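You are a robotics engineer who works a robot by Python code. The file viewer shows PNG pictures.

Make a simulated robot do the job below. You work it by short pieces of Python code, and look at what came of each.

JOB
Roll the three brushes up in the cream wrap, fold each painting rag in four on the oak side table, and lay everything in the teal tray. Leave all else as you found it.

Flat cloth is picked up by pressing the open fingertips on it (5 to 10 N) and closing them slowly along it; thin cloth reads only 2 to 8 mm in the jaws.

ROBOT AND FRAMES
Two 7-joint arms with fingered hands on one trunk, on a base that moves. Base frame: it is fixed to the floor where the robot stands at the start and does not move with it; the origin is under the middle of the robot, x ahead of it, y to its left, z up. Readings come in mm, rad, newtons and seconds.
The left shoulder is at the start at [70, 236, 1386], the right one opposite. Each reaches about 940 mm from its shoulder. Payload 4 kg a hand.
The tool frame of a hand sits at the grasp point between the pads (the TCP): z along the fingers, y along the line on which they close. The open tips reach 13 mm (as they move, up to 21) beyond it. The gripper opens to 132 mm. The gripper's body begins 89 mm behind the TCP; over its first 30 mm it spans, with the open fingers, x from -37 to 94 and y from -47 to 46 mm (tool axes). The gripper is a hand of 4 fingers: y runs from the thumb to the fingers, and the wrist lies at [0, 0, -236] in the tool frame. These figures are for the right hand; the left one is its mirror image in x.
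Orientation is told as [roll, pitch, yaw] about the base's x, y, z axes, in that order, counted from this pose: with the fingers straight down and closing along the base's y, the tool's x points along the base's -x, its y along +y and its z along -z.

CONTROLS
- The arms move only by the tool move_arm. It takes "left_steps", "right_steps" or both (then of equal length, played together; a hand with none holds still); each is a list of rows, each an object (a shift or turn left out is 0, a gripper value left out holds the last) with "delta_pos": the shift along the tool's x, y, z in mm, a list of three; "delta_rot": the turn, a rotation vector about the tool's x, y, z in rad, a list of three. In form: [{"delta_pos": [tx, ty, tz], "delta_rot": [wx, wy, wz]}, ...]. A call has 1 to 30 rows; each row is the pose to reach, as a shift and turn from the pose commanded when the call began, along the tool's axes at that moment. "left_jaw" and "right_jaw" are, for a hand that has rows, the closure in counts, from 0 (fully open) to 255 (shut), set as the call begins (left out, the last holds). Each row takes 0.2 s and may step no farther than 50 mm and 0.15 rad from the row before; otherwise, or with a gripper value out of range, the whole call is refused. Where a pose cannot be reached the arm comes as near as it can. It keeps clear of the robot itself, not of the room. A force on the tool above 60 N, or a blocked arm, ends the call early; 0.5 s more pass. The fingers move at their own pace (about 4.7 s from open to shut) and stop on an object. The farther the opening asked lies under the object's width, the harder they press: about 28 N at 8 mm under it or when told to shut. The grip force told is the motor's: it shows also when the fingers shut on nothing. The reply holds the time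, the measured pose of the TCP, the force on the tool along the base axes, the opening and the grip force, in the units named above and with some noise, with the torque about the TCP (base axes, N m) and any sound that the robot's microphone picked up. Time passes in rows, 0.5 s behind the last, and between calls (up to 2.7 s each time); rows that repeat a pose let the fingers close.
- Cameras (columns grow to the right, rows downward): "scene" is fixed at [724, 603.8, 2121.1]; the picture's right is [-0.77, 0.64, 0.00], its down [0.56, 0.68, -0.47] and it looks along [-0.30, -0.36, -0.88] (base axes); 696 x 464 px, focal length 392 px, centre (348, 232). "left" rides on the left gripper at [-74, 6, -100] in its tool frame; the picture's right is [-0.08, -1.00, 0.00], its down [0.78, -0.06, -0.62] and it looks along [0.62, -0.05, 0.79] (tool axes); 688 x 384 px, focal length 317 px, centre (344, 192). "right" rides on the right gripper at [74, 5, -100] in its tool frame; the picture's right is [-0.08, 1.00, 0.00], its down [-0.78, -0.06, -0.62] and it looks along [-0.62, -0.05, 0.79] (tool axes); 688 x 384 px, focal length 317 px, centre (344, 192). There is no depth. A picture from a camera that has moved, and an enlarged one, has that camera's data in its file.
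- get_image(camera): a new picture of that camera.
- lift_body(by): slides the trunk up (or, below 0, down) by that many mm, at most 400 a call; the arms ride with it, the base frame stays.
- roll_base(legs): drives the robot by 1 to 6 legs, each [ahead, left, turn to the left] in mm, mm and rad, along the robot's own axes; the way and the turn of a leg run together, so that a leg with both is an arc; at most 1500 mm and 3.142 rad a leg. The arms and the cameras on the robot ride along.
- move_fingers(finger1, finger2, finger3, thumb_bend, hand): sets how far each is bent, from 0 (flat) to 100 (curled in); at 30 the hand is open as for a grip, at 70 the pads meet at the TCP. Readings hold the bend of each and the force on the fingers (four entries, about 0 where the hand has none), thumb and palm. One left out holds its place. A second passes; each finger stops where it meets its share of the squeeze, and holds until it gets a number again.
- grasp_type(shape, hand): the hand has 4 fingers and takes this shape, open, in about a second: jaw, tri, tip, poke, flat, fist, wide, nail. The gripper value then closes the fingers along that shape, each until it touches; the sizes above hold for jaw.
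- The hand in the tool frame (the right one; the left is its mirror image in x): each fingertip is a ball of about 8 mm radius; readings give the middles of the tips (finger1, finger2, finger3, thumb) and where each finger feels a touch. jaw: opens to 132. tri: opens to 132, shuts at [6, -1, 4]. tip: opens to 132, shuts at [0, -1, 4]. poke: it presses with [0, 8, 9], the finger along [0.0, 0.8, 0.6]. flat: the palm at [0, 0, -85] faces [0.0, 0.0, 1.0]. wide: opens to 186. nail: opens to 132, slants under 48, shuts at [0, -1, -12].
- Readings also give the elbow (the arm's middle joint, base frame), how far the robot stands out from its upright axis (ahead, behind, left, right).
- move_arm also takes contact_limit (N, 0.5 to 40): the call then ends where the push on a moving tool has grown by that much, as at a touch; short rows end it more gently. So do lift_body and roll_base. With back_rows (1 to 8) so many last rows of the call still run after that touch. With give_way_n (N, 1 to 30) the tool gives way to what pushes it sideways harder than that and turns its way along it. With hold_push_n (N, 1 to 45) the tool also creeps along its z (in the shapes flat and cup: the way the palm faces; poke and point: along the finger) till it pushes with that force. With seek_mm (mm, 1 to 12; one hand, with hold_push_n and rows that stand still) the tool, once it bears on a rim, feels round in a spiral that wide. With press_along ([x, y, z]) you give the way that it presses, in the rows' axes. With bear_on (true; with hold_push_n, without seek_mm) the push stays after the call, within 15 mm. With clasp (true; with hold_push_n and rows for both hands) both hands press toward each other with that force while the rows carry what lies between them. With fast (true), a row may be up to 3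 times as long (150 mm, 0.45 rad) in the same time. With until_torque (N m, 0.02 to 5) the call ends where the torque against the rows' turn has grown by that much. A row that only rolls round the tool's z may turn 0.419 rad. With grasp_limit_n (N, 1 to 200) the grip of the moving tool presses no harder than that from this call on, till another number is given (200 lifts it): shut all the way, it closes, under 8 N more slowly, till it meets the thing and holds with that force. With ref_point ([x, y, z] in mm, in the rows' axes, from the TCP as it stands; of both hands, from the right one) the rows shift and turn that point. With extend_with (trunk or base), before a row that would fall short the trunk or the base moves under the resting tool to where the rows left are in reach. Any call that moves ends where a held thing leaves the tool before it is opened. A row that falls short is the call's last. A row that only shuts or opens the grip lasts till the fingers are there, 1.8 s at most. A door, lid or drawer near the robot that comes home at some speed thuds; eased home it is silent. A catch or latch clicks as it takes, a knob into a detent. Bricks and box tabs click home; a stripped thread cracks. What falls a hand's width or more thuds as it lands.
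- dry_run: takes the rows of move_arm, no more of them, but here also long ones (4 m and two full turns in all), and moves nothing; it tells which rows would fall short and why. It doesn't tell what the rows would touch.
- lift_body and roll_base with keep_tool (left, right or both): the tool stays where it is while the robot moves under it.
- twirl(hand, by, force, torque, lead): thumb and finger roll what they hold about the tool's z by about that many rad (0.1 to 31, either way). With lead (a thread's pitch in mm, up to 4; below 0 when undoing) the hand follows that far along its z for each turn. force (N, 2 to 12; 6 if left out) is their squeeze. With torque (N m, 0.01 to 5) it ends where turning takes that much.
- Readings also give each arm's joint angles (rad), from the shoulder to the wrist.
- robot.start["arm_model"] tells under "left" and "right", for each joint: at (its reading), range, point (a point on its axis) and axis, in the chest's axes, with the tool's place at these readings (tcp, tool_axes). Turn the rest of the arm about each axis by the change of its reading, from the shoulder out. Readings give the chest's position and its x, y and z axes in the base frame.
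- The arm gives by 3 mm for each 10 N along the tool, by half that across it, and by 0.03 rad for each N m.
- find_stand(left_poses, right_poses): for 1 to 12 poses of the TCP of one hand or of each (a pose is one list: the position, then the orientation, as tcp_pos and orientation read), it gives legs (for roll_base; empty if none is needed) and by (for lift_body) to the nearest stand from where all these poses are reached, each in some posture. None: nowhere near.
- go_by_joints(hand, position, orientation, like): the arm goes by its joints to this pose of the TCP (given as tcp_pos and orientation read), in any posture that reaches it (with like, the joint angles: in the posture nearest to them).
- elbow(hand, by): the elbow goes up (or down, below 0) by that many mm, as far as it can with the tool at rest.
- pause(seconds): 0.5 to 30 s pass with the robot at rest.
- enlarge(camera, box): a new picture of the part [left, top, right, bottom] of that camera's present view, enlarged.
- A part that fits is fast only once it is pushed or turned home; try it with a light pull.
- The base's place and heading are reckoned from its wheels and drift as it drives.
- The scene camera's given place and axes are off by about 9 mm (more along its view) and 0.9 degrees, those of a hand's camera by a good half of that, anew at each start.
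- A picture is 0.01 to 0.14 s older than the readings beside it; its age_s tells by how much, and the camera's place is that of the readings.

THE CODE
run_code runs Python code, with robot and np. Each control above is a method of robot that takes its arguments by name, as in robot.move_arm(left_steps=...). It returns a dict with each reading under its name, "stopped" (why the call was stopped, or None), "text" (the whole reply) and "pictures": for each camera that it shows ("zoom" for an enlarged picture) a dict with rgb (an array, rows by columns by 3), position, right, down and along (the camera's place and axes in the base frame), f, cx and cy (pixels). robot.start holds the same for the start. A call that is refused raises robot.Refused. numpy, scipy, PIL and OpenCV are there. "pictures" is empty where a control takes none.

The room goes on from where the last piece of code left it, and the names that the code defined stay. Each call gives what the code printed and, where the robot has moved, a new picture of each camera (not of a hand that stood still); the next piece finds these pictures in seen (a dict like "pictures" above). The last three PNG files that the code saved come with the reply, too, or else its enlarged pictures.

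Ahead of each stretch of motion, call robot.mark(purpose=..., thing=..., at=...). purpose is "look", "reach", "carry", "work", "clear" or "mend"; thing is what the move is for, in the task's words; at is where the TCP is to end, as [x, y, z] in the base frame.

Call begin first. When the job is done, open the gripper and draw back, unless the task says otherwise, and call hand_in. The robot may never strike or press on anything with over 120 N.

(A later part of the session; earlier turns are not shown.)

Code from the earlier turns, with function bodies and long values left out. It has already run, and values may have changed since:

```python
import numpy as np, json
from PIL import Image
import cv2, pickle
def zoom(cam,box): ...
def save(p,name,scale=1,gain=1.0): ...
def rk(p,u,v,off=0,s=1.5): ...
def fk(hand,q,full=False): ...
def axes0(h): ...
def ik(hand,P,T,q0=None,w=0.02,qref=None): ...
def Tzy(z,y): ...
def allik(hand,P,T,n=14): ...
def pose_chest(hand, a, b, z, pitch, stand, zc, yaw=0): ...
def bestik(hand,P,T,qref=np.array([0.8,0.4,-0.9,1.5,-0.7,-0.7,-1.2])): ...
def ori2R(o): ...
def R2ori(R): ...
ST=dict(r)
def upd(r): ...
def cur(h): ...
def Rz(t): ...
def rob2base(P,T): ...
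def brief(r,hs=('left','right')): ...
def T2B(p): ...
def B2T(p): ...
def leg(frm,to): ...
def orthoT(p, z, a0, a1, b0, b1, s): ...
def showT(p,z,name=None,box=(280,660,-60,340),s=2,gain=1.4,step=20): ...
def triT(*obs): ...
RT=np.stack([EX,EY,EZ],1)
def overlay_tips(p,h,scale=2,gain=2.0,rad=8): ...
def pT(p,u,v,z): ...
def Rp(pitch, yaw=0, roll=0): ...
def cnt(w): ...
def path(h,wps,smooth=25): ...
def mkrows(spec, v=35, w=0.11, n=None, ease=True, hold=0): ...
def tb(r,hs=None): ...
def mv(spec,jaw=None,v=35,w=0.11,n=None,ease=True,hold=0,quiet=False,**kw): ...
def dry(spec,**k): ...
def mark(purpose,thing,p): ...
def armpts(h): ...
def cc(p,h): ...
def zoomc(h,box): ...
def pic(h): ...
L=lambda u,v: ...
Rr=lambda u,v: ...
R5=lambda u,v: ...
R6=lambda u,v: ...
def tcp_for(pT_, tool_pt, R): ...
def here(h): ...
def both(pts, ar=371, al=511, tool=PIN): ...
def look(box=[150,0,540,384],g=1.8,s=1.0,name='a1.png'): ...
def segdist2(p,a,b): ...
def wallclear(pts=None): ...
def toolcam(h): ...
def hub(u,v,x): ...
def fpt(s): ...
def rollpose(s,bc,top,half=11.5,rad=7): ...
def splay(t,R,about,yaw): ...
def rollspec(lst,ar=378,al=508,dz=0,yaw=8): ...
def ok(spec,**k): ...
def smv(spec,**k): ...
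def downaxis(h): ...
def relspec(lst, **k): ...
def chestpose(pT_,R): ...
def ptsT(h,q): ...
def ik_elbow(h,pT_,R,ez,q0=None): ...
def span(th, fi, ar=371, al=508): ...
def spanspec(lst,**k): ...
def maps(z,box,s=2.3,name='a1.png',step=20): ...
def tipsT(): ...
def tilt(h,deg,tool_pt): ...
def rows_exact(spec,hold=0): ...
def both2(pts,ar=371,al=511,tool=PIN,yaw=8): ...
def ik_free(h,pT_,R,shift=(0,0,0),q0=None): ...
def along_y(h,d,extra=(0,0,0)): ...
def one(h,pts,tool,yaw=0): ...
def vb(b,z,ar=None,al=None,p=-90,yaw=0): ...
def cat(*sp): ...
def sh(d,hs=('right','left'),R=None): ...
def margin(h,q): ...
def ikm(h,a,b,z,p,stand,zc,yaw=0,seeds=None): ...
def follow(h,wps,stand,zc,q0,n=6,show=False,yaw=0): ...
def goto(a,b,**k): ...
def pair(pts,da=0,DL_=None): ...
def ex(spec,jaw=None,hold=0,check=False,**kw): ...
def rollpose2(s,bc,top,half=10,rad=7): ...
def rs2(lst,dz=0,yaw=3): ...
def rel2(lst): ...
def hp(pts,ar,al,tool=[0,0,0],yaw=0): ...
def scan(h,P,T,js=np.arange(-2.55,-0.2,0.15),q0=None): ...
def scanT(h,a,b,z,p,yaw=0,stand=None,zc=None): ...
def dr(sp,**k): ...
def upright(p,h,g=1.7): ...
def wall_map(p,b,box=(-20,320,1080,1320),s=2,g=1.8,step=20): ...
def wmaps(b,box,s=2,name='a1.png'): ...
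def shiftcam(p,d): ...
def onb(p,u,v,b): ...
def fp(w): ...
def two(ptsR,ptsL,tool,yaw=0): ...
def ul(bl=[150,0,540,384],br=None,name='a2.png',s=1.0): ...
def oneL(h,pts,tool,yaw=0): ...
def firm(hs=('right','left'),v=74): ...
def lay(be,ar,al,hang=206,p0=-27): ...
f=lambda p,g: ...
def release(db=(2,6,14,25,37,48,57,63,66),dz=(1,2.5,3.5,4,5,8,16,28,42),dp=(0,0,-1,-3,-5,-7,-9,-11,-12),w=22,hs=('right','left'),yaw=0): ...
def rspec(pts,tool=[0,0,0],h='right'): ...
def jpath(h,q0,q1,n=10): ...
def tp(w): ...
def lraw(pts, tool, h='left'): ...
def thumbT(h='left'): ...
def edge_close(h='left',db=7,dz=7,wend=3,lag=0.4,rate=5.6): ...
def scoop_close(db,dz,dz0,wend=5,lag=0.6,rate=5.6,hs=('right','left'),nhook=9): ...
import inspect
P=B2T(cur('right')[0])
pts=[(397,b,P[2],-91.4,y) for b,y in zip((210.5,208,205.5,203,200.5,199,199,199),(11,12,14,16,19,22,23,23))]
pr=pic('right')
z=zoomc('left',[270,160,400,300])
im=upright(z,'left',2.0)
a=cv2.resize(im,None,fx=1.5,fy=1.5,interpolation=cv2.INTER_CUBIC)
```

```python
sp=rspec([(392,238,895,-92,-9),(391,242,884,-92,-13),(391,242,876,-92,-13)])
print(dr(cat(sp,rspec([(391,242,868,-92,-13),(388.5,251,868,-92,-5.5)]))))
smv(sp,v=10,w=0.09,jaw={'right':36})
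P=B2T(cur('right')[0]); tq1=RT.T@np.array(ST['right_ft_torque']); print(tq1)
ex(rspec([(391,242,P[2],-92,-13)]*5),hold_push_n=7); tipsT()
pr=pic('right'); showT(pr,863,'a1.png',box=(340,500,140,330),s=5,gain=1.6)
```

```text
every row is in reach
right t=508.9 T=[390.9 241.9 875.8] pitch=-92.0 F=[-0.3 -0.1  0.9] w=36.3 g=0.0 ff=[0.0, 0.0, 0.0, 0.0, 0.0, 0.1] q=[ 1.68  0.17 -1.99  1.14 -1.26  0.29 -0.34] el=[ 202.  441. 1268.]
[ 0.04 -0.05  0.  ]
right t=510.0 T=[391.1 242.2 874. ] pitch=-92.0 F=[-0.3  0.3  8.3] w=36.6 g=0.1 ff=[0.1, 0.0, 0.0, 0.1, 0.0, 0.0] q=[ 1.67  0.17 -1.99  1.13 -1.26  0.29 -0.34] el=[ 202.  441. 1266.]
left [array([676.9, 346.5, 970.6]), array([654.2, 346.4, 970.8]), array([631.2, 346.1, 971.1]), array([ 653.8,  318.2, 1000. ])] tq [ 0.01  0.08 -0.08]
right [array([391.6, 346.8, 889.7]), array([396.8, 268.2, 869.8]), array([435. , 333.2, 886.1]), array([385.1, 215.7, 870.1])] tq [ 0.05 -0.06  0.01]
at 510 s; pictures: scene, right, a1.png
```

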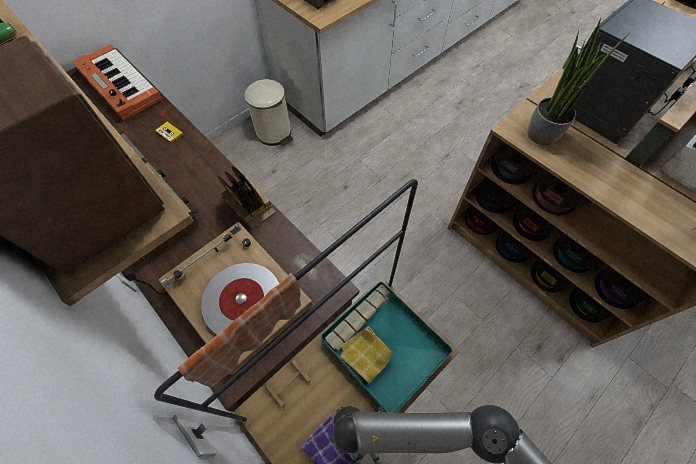

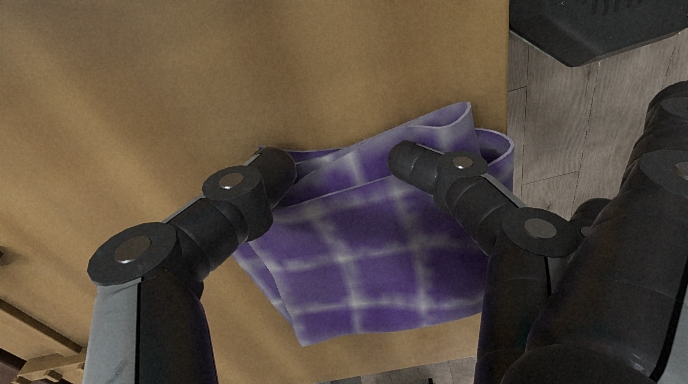

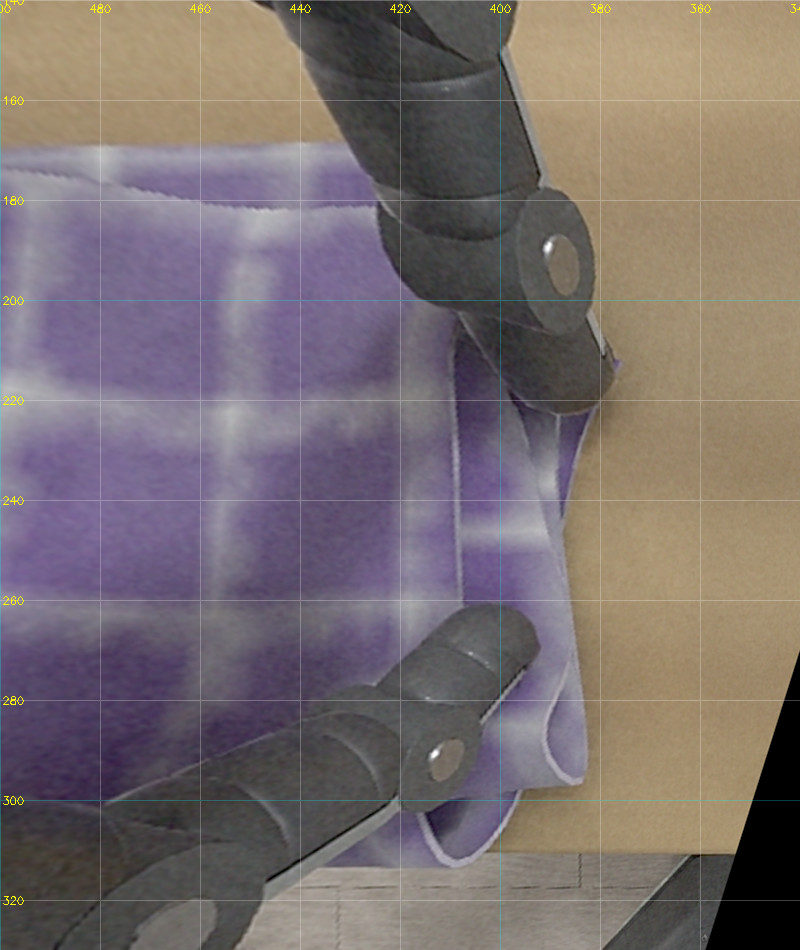

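```python
P=B2T(cur('right')[0])
pts=[(391-3*u,242.2+10.5*u,P[2],-91.9,-13+7.5*u) for u in(.1,.35,.6,.85,1,1,1)]
ex(rspec(pts),jaw={'right':57},hold_push_n=6.5,grasp_limit_n=10); tipsT()
pr=pic('right'); showT(pr,863,'a1.png',box=(340,560,140,340),s=4.5,gain=1.6)
z=zoomc('left',[270,160,400,300]); im=upright(z,'left',2.0); a=cv2.resize(im,None,fx=1.5,fy=1.5,interpolation=cv2.INTER_CUBIC); Image.fromarray(a).save('a2.png')
```

```text
right t=511.9 T=[388.8 251.9 872.6] pitch=-91.6 F=[-0.2 -1.1  5.4] w=35.5 g=1.7 ff=[0.1, 0.1, 0.1, 0.1, 1.6, 0.0] q=[ 1.69  0.2  -2.    1.21 -1.24  0.27 -0.42] el=[ 192.  441. 1271.]
   > right_touch: [-, -, -, [-1.1, -29.4, 14.1]]
left [array([676.8, 346.2, 970.5]), array([654.1, 346.1, 970.7]), array([631.1, 345.8, 971. ]), array([653.7, 317.9, 999.9])] tq [ 0.02  0.03 -0.05]
right [array([375.9, 343.7, 878.7]), array([390.6, 272.6, 870. ]), array([420.4, 338.6, 877.7]), array([386.1, 226.3, 869.2])] tq [ 0.08 -0.05  0.  ]
at 512 s; pictures: scene, right, a1.png, a2.png
```

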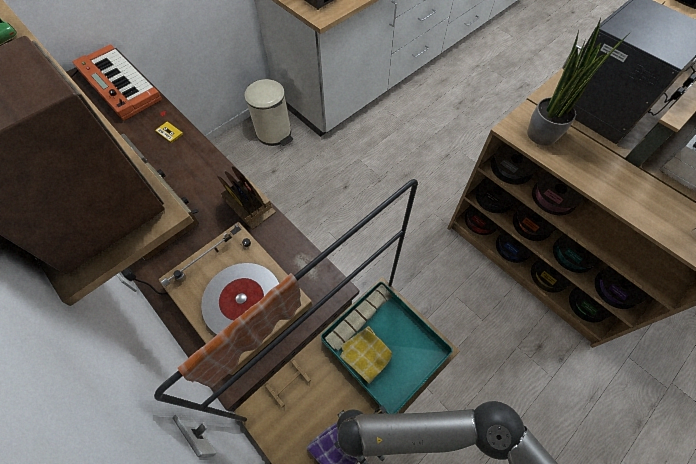

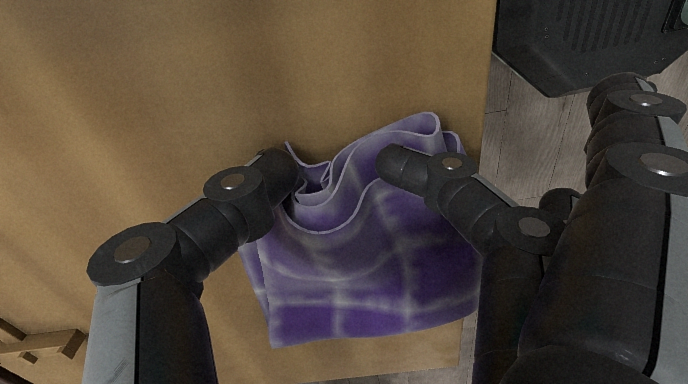

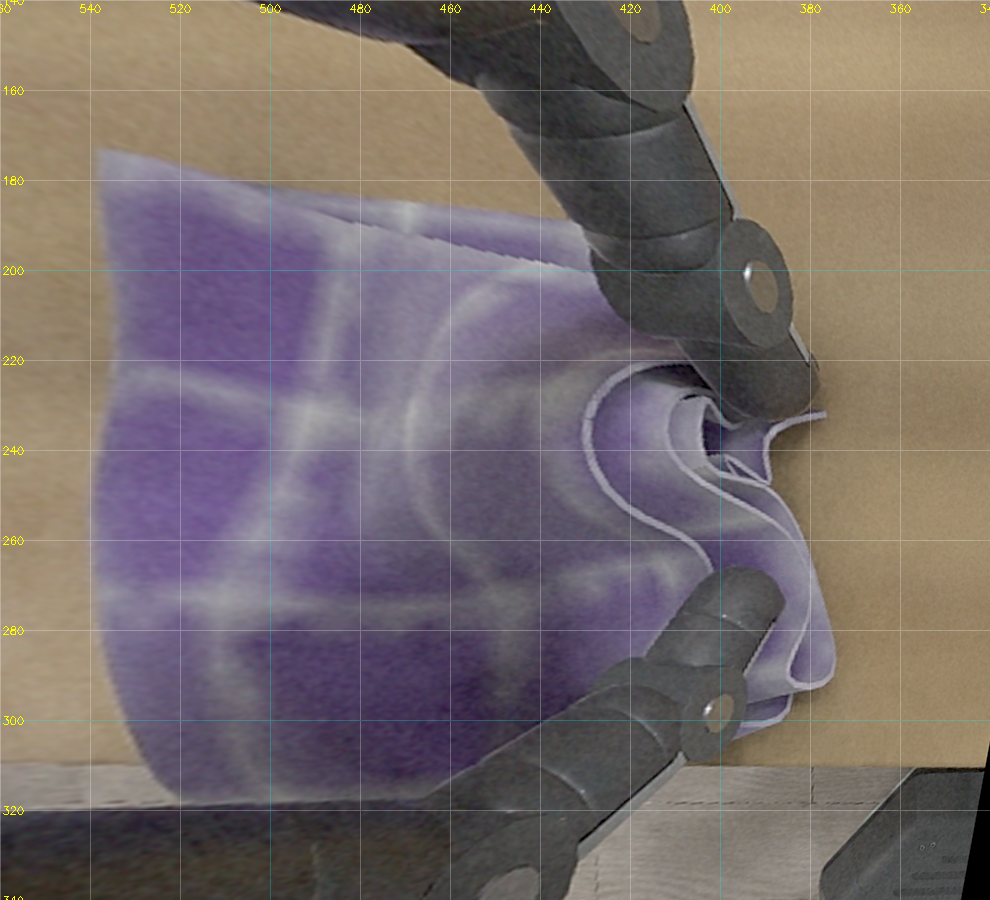

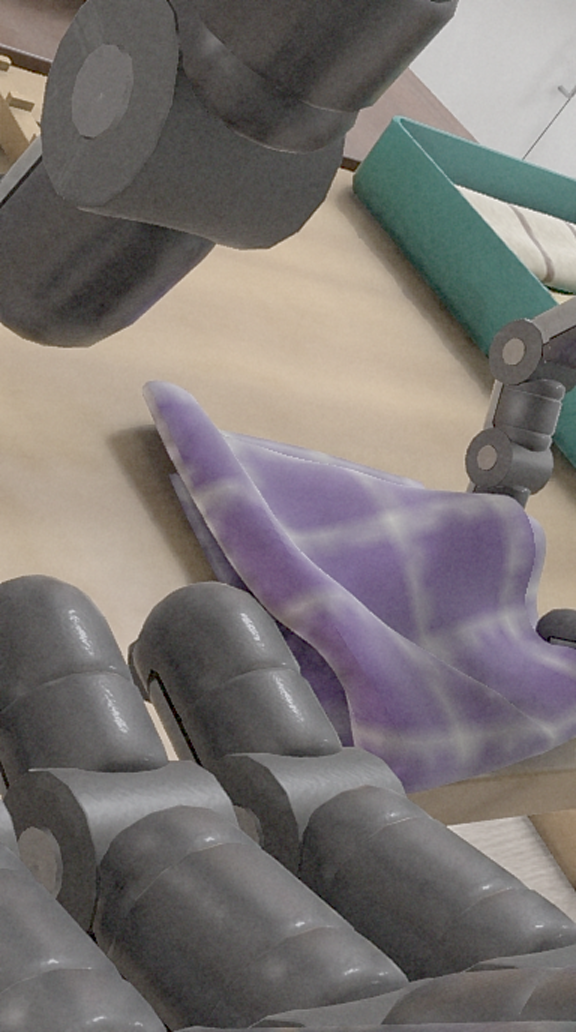

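```python
print(ST['text'][:1800]); r=robot.get_image(camera='right'); print({k:v for k,v in r.items() if k not in('pictures','text')}); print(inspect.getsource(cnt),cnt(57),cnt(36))
save(r['pictures']['right'],'a1.png',1.5,1.7)
```

```text
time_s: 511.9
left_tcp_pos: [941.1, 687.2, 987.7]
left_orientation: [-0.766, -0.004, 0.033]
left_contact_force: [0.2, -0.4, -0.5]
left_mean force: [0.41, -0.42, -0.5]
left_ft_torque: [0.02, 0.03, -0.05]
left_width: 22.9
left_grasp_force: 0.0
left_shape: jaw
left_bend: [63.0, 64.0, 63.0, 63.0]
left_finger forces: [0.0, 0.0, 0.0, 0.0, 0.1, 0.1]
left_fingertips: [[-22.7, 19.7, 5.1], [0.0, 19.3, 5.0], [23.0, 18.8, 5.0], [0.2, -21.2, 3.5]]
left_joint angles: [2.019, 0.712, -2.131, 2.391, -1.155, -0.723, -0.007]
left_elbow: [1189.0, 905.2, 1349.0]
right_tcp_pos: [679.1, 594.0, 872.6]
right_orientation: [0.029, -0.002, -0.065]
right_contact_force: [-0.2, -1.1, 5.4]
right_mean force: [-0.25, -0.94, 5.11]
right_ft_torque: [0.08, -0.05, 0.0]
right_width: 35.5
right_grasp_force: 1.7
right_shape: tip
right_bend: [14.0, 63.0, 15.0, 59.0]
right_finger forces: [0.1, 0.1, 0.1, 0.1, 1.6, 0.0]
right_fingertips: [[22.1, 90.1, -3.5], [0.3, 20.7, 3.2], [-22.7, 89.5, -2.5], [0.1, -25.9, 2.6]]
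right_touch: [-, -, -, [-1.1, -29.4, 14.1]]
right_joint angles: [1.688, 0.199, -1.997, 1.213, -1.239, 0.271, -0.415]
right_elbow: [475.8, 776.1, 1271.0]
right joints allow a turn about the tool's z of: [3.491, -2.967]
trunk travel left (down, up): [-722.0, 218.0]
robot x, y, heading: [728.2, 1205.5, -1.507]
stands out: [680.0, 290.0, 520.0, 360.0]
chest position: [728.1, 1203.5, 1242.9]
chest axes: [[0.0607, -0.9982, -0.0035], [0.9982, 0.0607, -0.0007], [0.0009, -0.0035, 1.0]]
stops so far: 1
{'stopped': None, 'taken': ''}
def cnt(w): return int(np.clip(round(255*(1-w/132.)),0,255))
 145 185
at 512 s; pictures: a1.png
```

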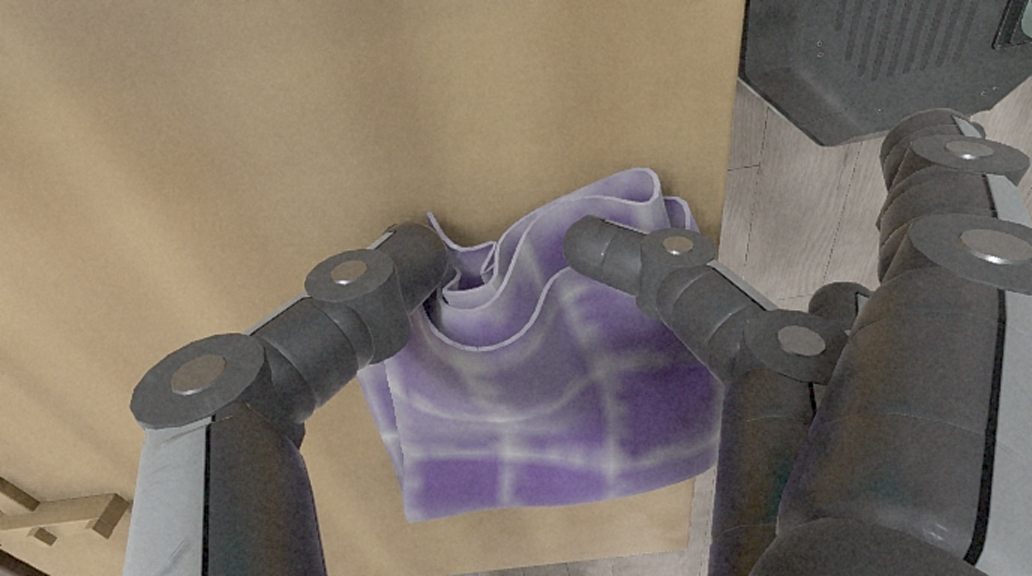

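```python
mark('clear','purple painting rag',[395,262,915])
ex(rspec([(389,252,876,-91.6,-5),(389,252,882,-91.6,-5),(389,253,892,-91,-4),(391,256,904,-90,-3),(394,260,913,-88,-1),(395,262,915,-87,0)])); tipsT()
pr=pic('right'); showT(pr,863,'a1.png',box=(340,560,140,340),s=4.5,gain=1.6)
z=zoomc('left',[270,160,400,300]); im=upright(z,'left',2.0); a=cv2.resize(im,None,fx=1.5,fy=1.5,interpolation=cv2.INTER_CUBIC); Image.fromarray(a).save('a2.png')
```

```text
right t=513.6 T=[394.7 262.6 913.5] pitch=-87.0 F=[-0.4 -0.4  0.5] w=56.6 g=0.0 ff=[0.0, 0.1, 0.0, 0.1, 0.1, 0.0] q=[ 1.77  0.26 -1.96  1.41 -1.25  0.19 -0.39] el=[ 172.  448. 1300.]
left [array([676.9, 346. , 970.2]), array([654.2, 345.9, 970.4]), array([631.2, 345.6, 970.7]), array([653.8, 317.7, 999.6])] tq [ 0.02  0.04 -0.05]
right [array([371.8, 365. , 919.9]), array([394. , 298.8, 907. ]), array([416.8, 366.3, 920.7]), array([395.2, 224.3, 911.8])] tq [ 0.04 -0.08  0.  ]
at 514 s; pictures: scene, right, a1.png, a2.png
```

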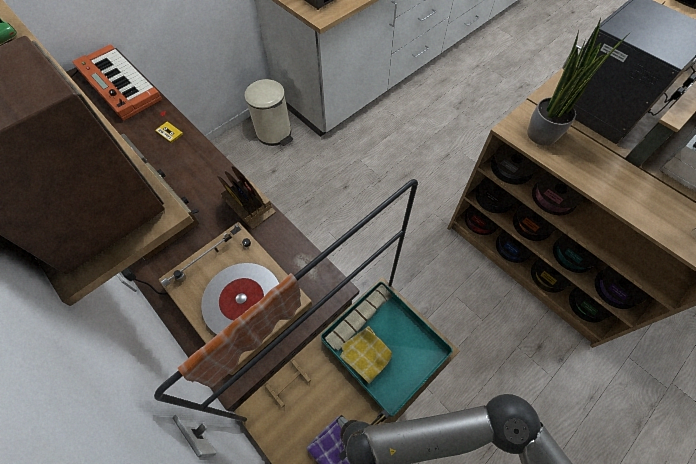

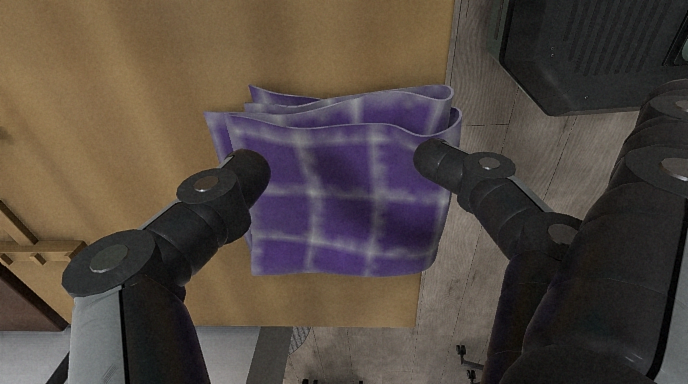

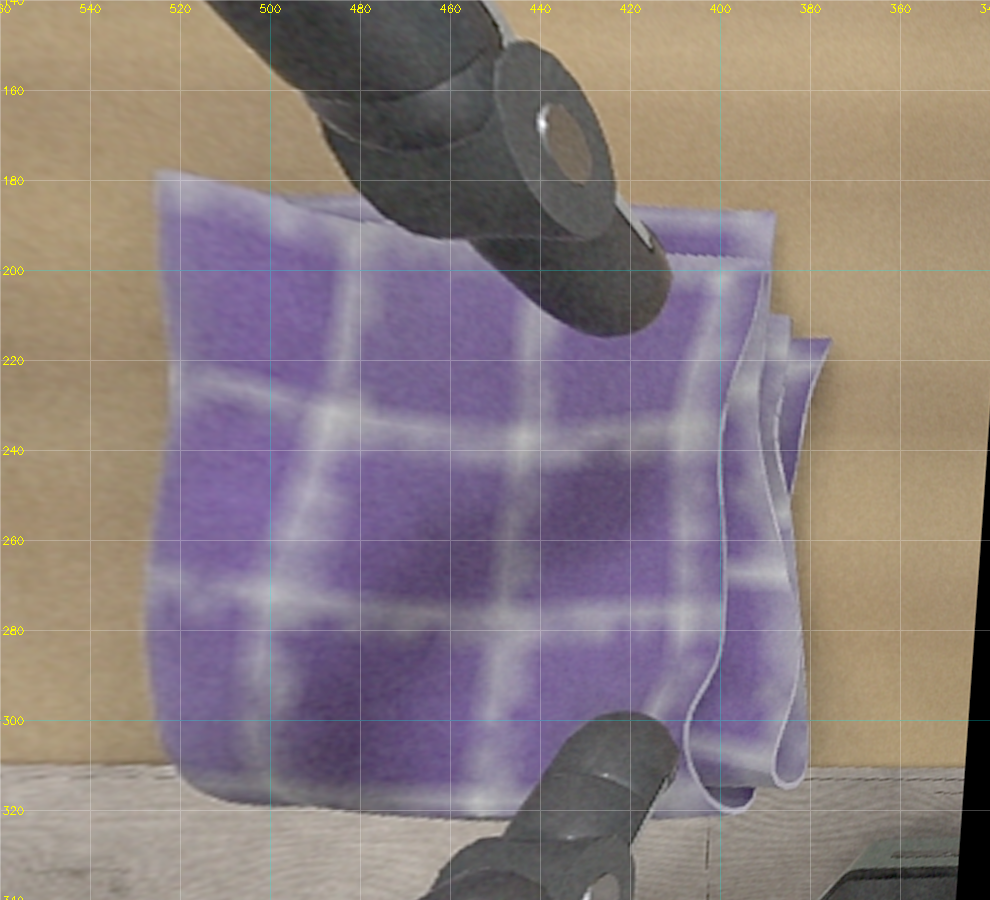

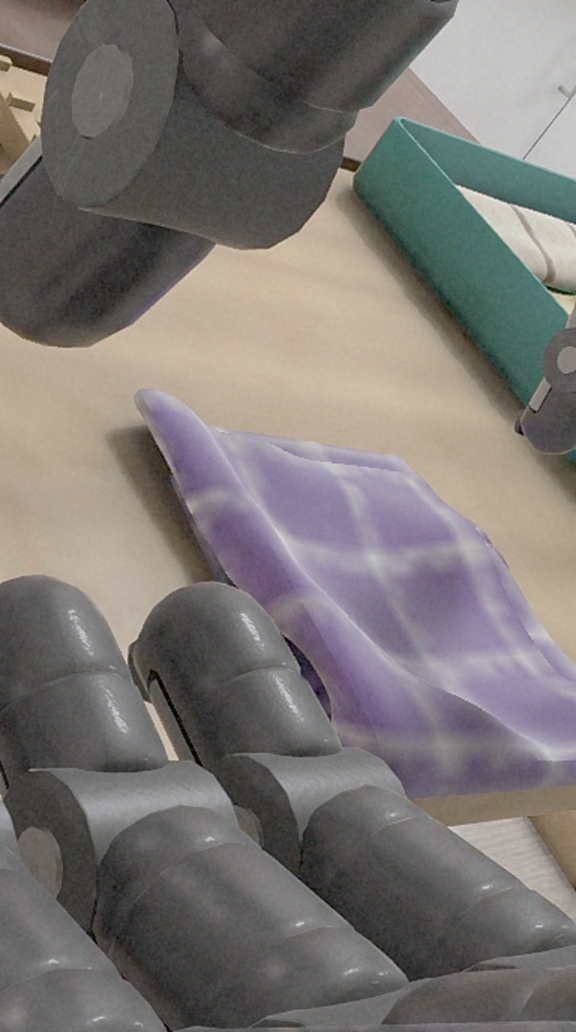

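```python
mark('reach','purple painting rag',tcp_for([448,287,875],tp(64),Rp(-48)))
upd(robot.grasp_type(shape='jaw',hand='right'))
sp=lraw([(425,265,915,-70),(448,286,900,-50),(448,286,886,-48)],tp(64),'right')
print(dr(sp,n=13))
smv(sp,n=13,jaw={'right':64}); tipsT()
pr=pic('right'); showT(pr,866,'a1.png',box=(360,560,160,350),s=4.5,gain=1.6)
```

```text
every row is in reach
right t=517.6 T=[447.4 319.7 861.2] pitch=-48.0 F=[-0.3  0.2  0.4] w=63.6 g=0.2 ff=[0.0, 0.1, 0.1, 0.1, 0.1, 0.0] q=[ 1.67  0.09 -2.12  1.93 -1.26 -0.8   0.35] el=[ 227.  440. 1260.]
left [array([677. , 346.1, 970.2]), array([654.3, 346. , 970.4]), array([631.3, 345.7, 970.7]), array([653.9, 317.8, 999.6])] tq [-0.03  0.05 -0.07]
right [array([425. , 346.2, 830.9]), array([446.7, 346.4, 830.8]), array([471.4, 346.1, 830.3]), array([447.3, 286.4, 885.7])] tq [-0.03 -0.06  0.05]
at 518 s; pictures: scene, right, a1.png
```

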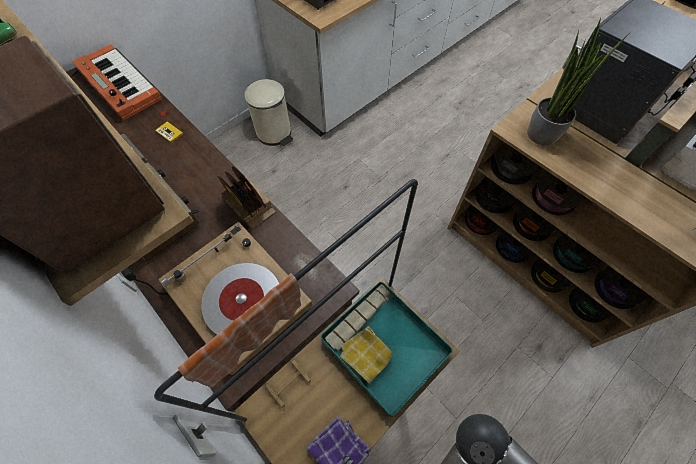

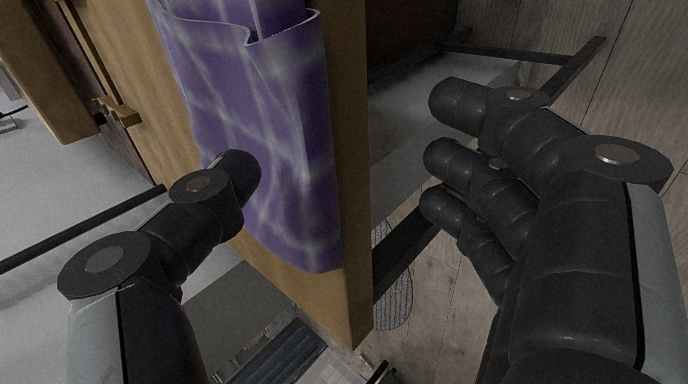

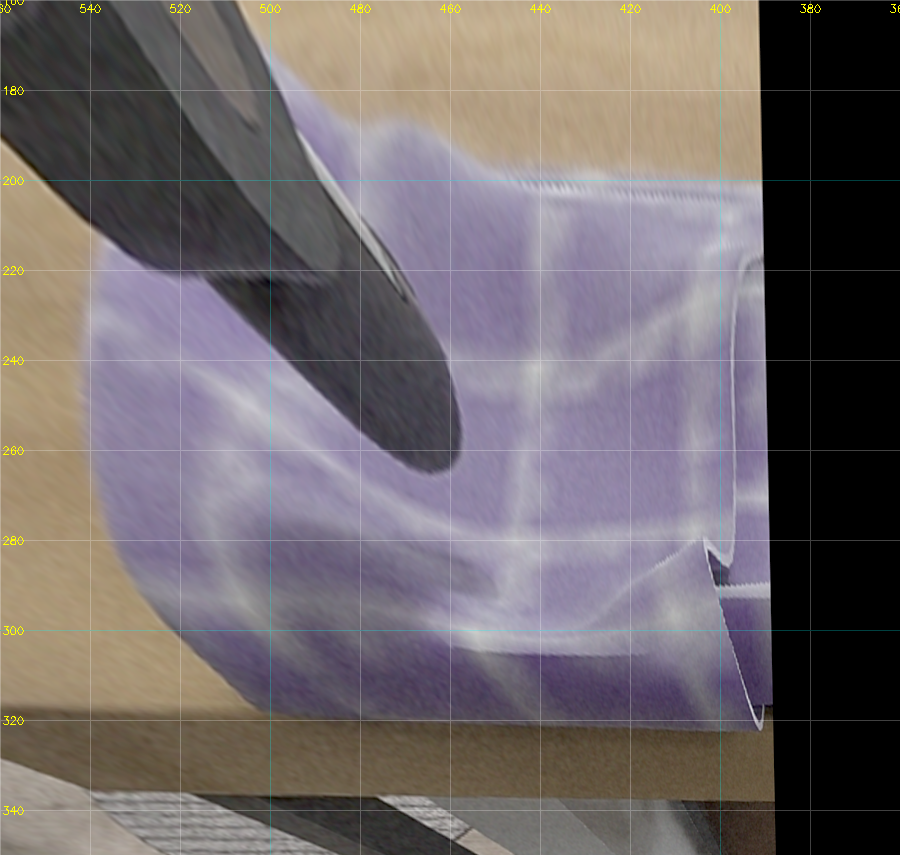

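```python
ex(lraw([(448,286,z,-48) for z in(881,877,874,872,870,868,866)],tp(64),'right'),contact_limit=2.5)
T=thumbT('right'); print(T.round(1))
pts=[(448,286+19.5*u,T[2],-48+10*u) for u in(0,0,.1,.3,.5,.7,.9,1)]
ex(lraw(pts,tp(64),'right'),hold_push_n=2.5,press_along=downaxis('right')); tipsT()
z=zoomc('left',[270,160,420,300]); im=upright(z,'left',2.0); a=cv2.resize(im,None,fx=1.5,fy=1.5,interpolation=cv2.INTER_CUBIC); Image.fromarray(a).save('a2.png')
```

```text
STOPPED: stopped in row 7 (right hand): the force on the tool changed by as much as was asked; the commanded pose now lies on the row's line, as far along as the tool got
right t=519.6 T=[448.7 318.3 845.1] pitch=-48.0 F=[-0.5  0.   1.1] w=64.4 g=0.1 ff=[0.0, 0.0, 0.1, 0.0, 0.0, 0.0] q=[ 1.64  0.09 -2.14  1.9  -1.22 -0.83  0.3 ] el=[ 227.  439. 1249.]
[448.9 285.4 870.1]
right t=521.7 T=[448.1 334.3 841.5] pitch=-38.2 F=[-0.7  0.1  1.1] w=62.9 g=0.0 ff=[0.1, 0.0, 0.1, 0.1, 0.1, 0.0] q=[ 1.56 -0.05 -2.22  1.9  -1.49 -1.02  0.68] el=[ 275.  443. 1220.]
left [array([676.9, 346.1, 970.2]), array([654.2, 346. , 970.4]), array([631.2, 345.7, 970.7]), array([653.8, 317.8, 999.6])] tq [-0.04  0.07 -0.08]
right [array([425.4, 355.1, 807.3]), array([447.1, 355.4, 807. ]), array([471.8, 355.1, 806.4]), array([447.9, 306.5, 871.9])] tq [-0.07 -0.08  0.08]
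at 522 s; pictures: scene, right, a2.png
```

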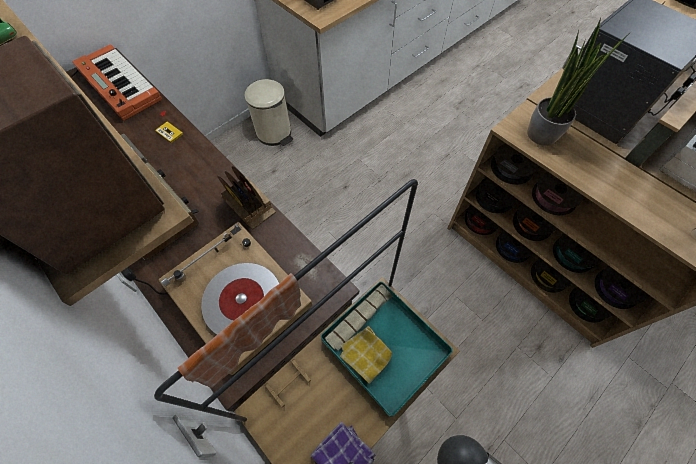

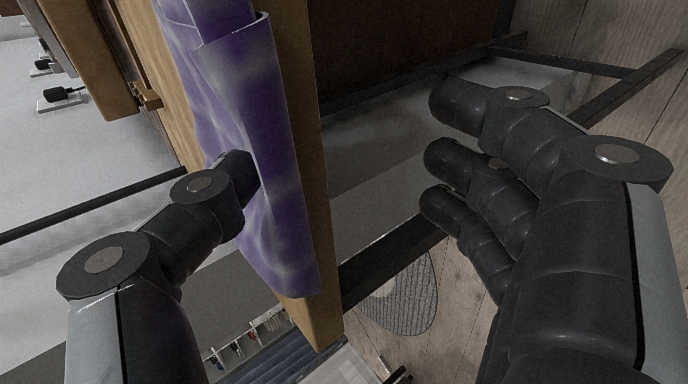

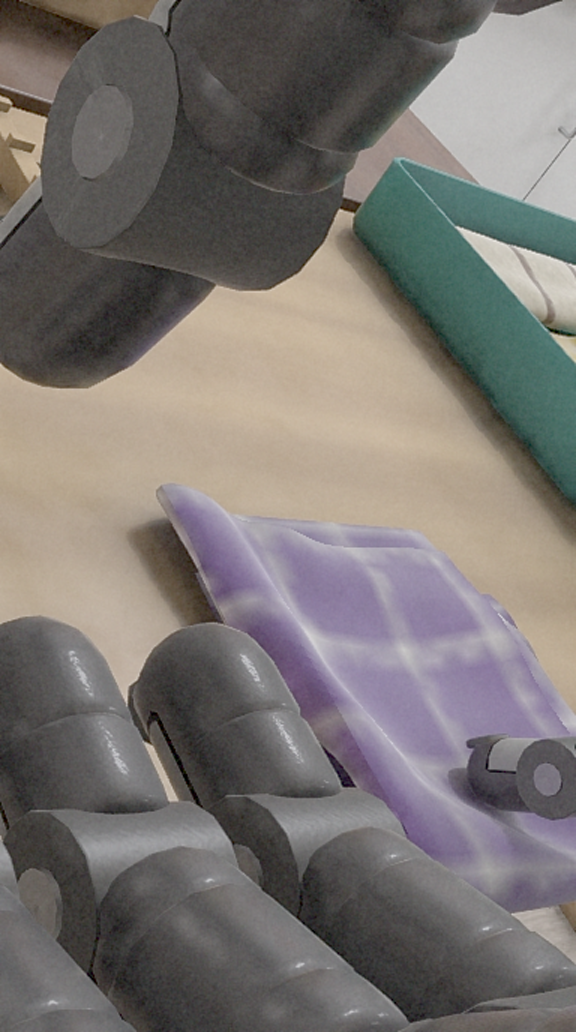

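```python
mark('reach','purple painting rag',[448,322,873])
edge_close('right'); firm(('right',)); tipsT()
z=zoomc('right',[120,0,520,330]); Image.fromarray(cv2.resize(upright(z,'right'),None,fx=1.4,fy=1.4,interpolation=cv2.INTER_CUBIC)).save('a2.png')
z=zoom('scene',[285,400,385,464]); showT(z,832,'a3.png',box=(360,580,150,370),s=3.5)
```

```text
right t=524.7 T=[447.8 322.1 871.7] pitch=-38.2 F=[-0.7  0.3  0.1] w=4.1 g=5.1 ff=[0.1, 0.0, 0.1, 0.0, 0.0, 0.1] q=[ 1.73 -0.1  -2.28  1.96 -1.38 -0.9   0.7 ] el=[ 292.  446. 1276.]
right t=525.6 T=[447.9 322.2 871.6] pitch=-38.2 F=[-0.6  0.4  0.1] w=12.9 g=0.1 ff=[0.0, 0.1, 0.1, 0.1, 0.0, 0.1] q=[ 1.73 -0.1  -2.28  1.96 -1.38 -0.9   0.7 ] el=[ 292.  446. 1276.]
[[71.0, 69.0, 70.0, 69.0]]
left [array([677.1, 346.1, 970.1]), array([654.4, 346. , 970.3]), array([631.4, 345.7, 970.6]), array([654. , 317.8, 999.5])] tq [ 0.01  0.04 -0.05]
right [array([424.1, 322.7, 864.4]), array([447.5, 324.4, 861. ]), array([470.4, 323.3, 862.5]), array([447.8, 314.5, 878.3])] tq [-0.09 -0.07  0.1 ]
at 526 s; pictures: scene, right, a2.png, a3.png
```

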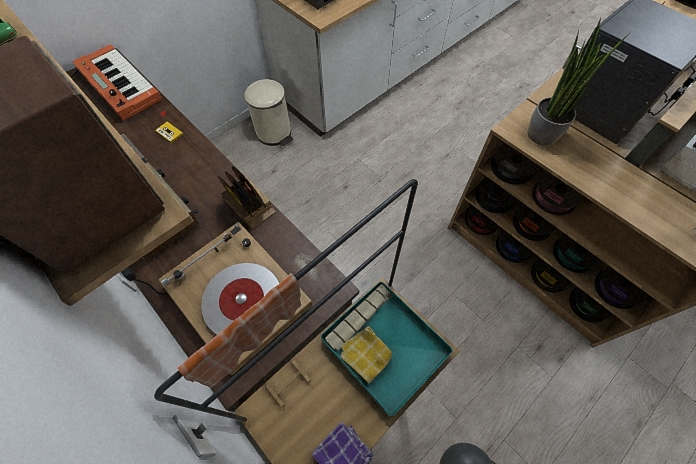

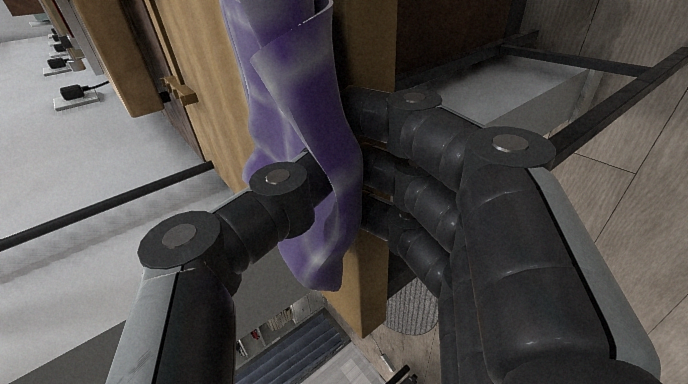

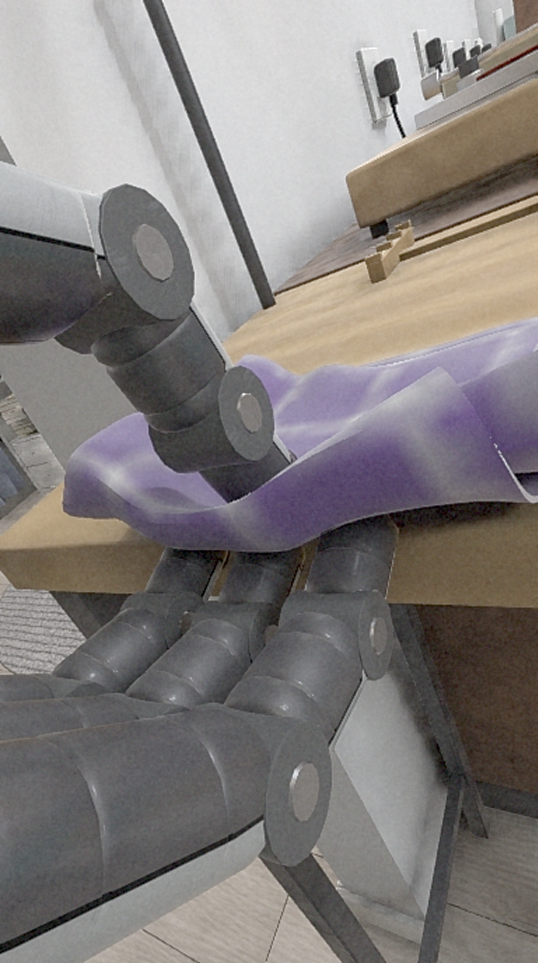

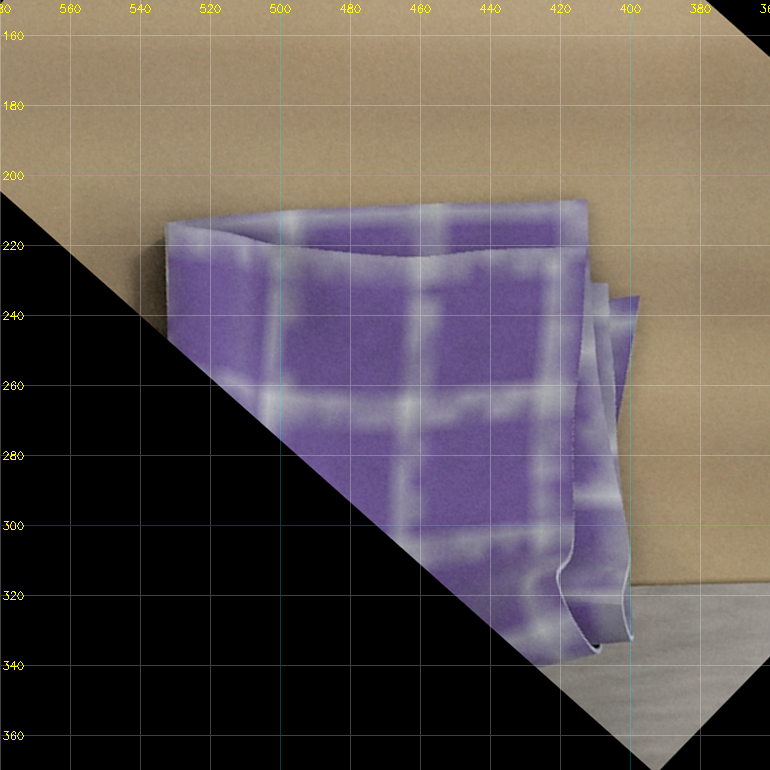

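```python
z=zoom('scene',[300,270,470,425]); showT(z,832,'a3.png',box=(0,340,-40,330),s=2.6)
A=90
lift=rspec([(448,322,890,-40,0),(448,300,935,-46,0),(448,262,985,-52,0),(440,235,1030,-55,0)])
carry=rspec([(380,190,1045,-55,0),(200,100,1045,-55,0),(A,66,1030,-55,0)])
lay=rspec([(A,58,1008,-55,0),(A,50,988,-55,0),(A,72,968,-54,0),(A,98,948,-53,0),(A,160,893,-51,0),(A,215,925,-56,0)])
print(dr(cat(lift,carry),v=40)); 
t=robot.dry_run(**rows_exact(cat(lift,carry,lay)))['text']; print(t[:600])
```

```text
every row is in reach
every row is in reach
right fingertips at the last pose, as now bent (base frame): [[358.0, 550.0, 915.0], [381.0, 553.0, 913.0], [404.0, 553.0, 915.0], [382.0, 539.0, 926.0]]
at 526 s; pictures: scene, a3.png
```

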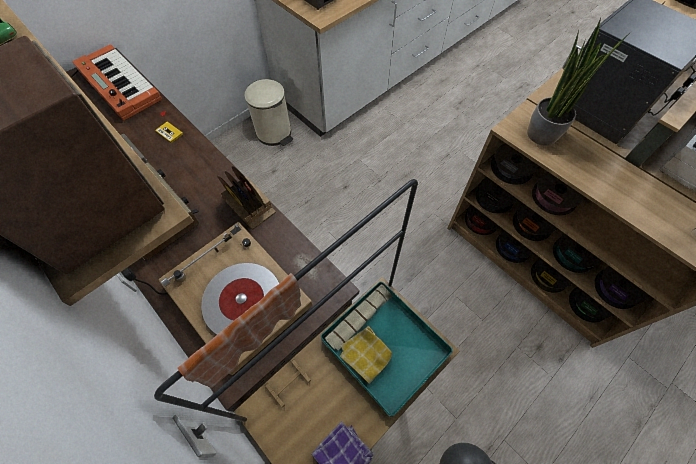

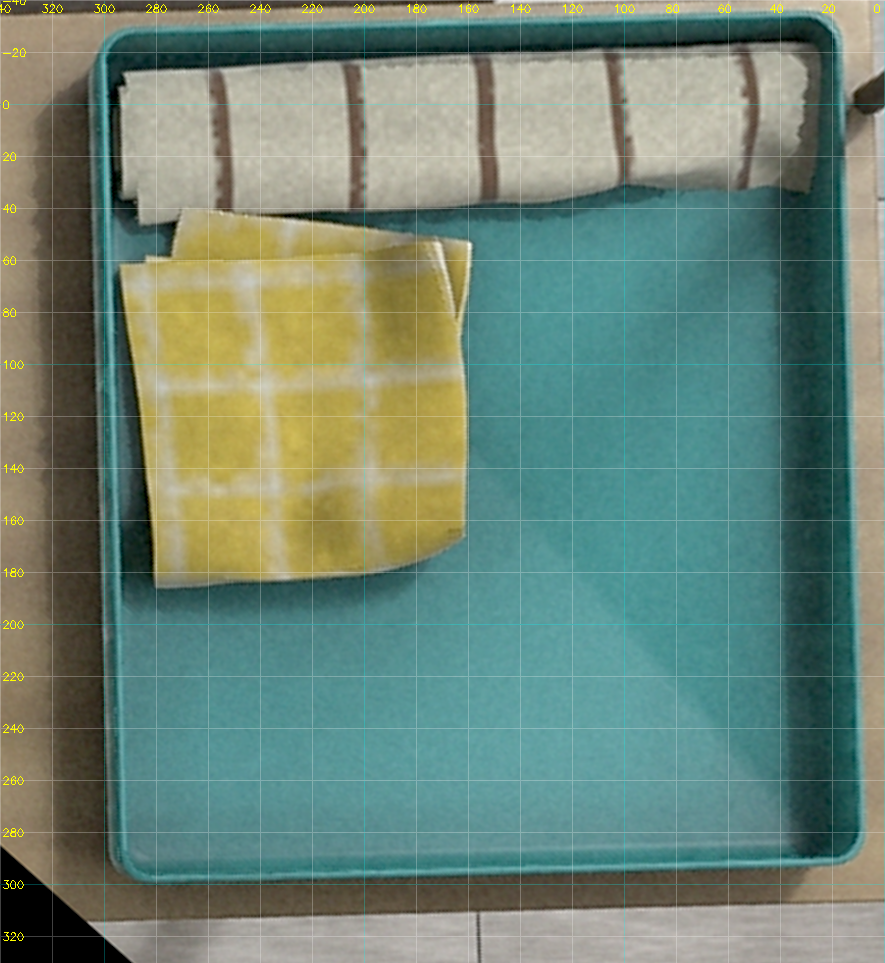

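```python
A=92
mark('carry','purple painting rag',[A,158,893])
smv(lift,v=18)
carry=rspec([(380,190,1045,-55,0),(200,110,1045,-55,0),(A,75,1030,-55,0)])
smv(carry,v=32)
pr=pic('right'); Image.fromarray(upright(pr,'right')).save('a1.png')
z=zoom('scene',[300,270,470,425]); save(z,'a2.png',1.3,1.3)
```

```text
right t=528.4 T=[ 439.   235.7 1030.5] pitch=-55.0 F=[-0.4 -0.1  0.1] w=12.9 g=0.0 ff=[0.0, 0.0, 0.0, 0.1, 0.1, 0.0] q=[ 2.07  0.22 -2.02  1.81 -1.14 -0.22  0.02] el=[ 183.  477. 1395.]
right t=532.4 T=[  92.8   73.9 1029.7] pitch=-54.9 F=[-0.5  0.   0.2] w=12.9 g=0.1 ff=[0.0, 0.0, 0.0, 0.0, 0.1, 0.1] q=[ 1.96  0.76 -2.14  1.26 -0.83  0.04 -0.98] el=[  10.  527. 1329.]
at 533 s; pictures: scene, right, a1.png, a2.png
```

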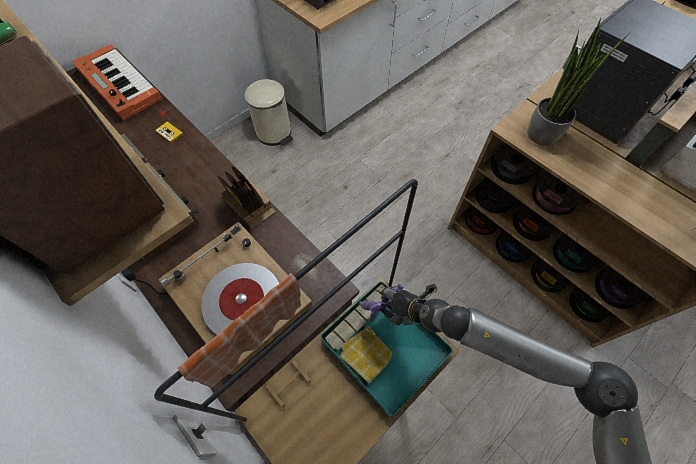

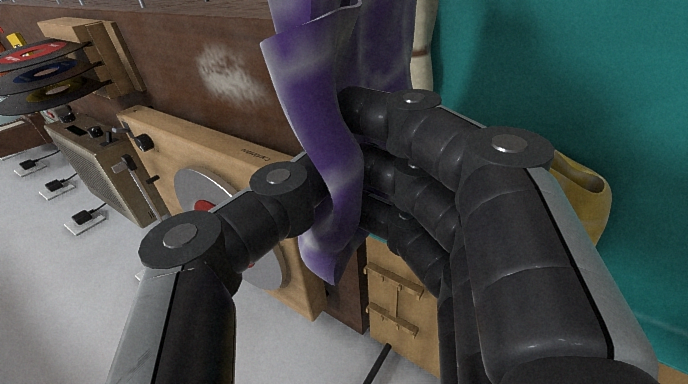

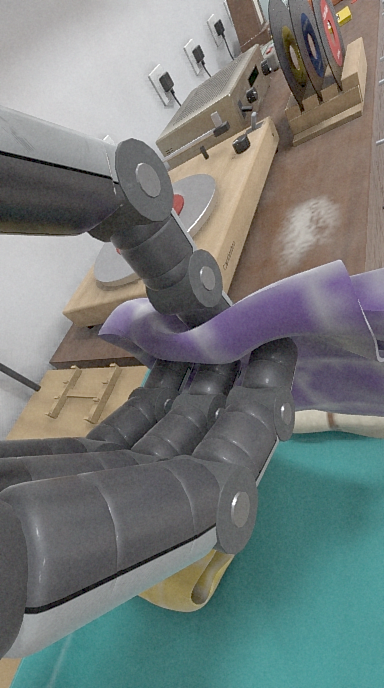

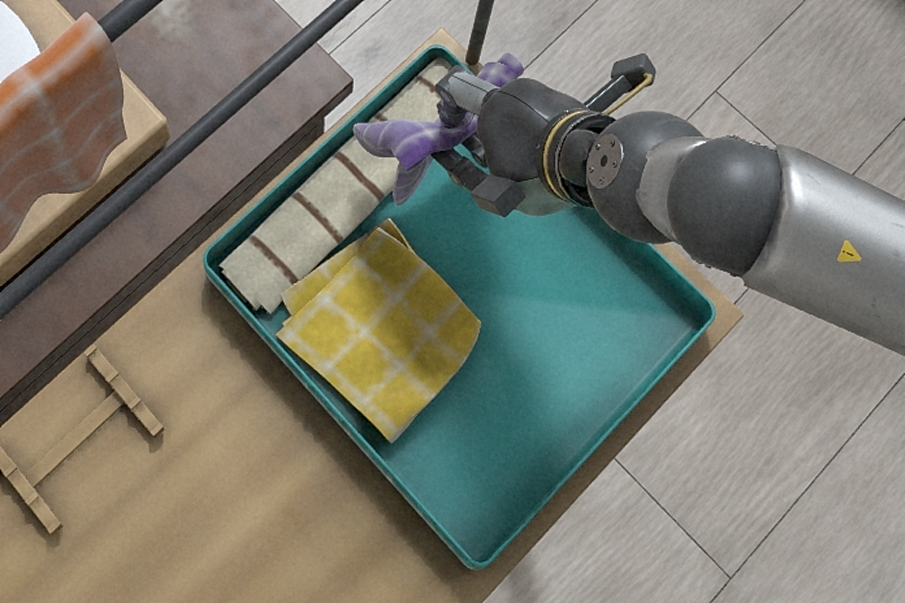

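```python
def proj(p,XT):
    X=T2B(XT)-np.array(p['position']); d=X@np.array(p['along']); return p['cx']+p['f']*(X@np.array(p['right']))/d,p['cy']+p['f']*(X@np.array(p['down']))/d
pl=pic('left'); u,v=proj(pl,[92,60,970]); print(u,v)
u,v=int(u),int(v); v=min(v,384-45)
z=zoomc('left',[u-60,v-45,u+60,v+45]); Image.fromarray(cv2.resize(upright(z,'left',1.8),None,fx=1.5,fy=1.5,interpolation=cv2.INTER_CUBIC)).save('a1.png')
z=zoom('scene',[350,275,410,330]); save(z,'a2.png',1.3,1.3)
pr=pic('right'); print(pT(pr,410,60,920),pT(pr,412,5,920),pT(pr,420,90,880),pT(pr,436,90,870))
```

```text
416.5775103597505 352.01806904354896
[ 83.1  49.7 920. ] [ 53.2  49.3 920. ] [117.7  40.8 880. ] [119.8  50.  870. ]
at 533 s; pictures: a1.png, a2.png
```

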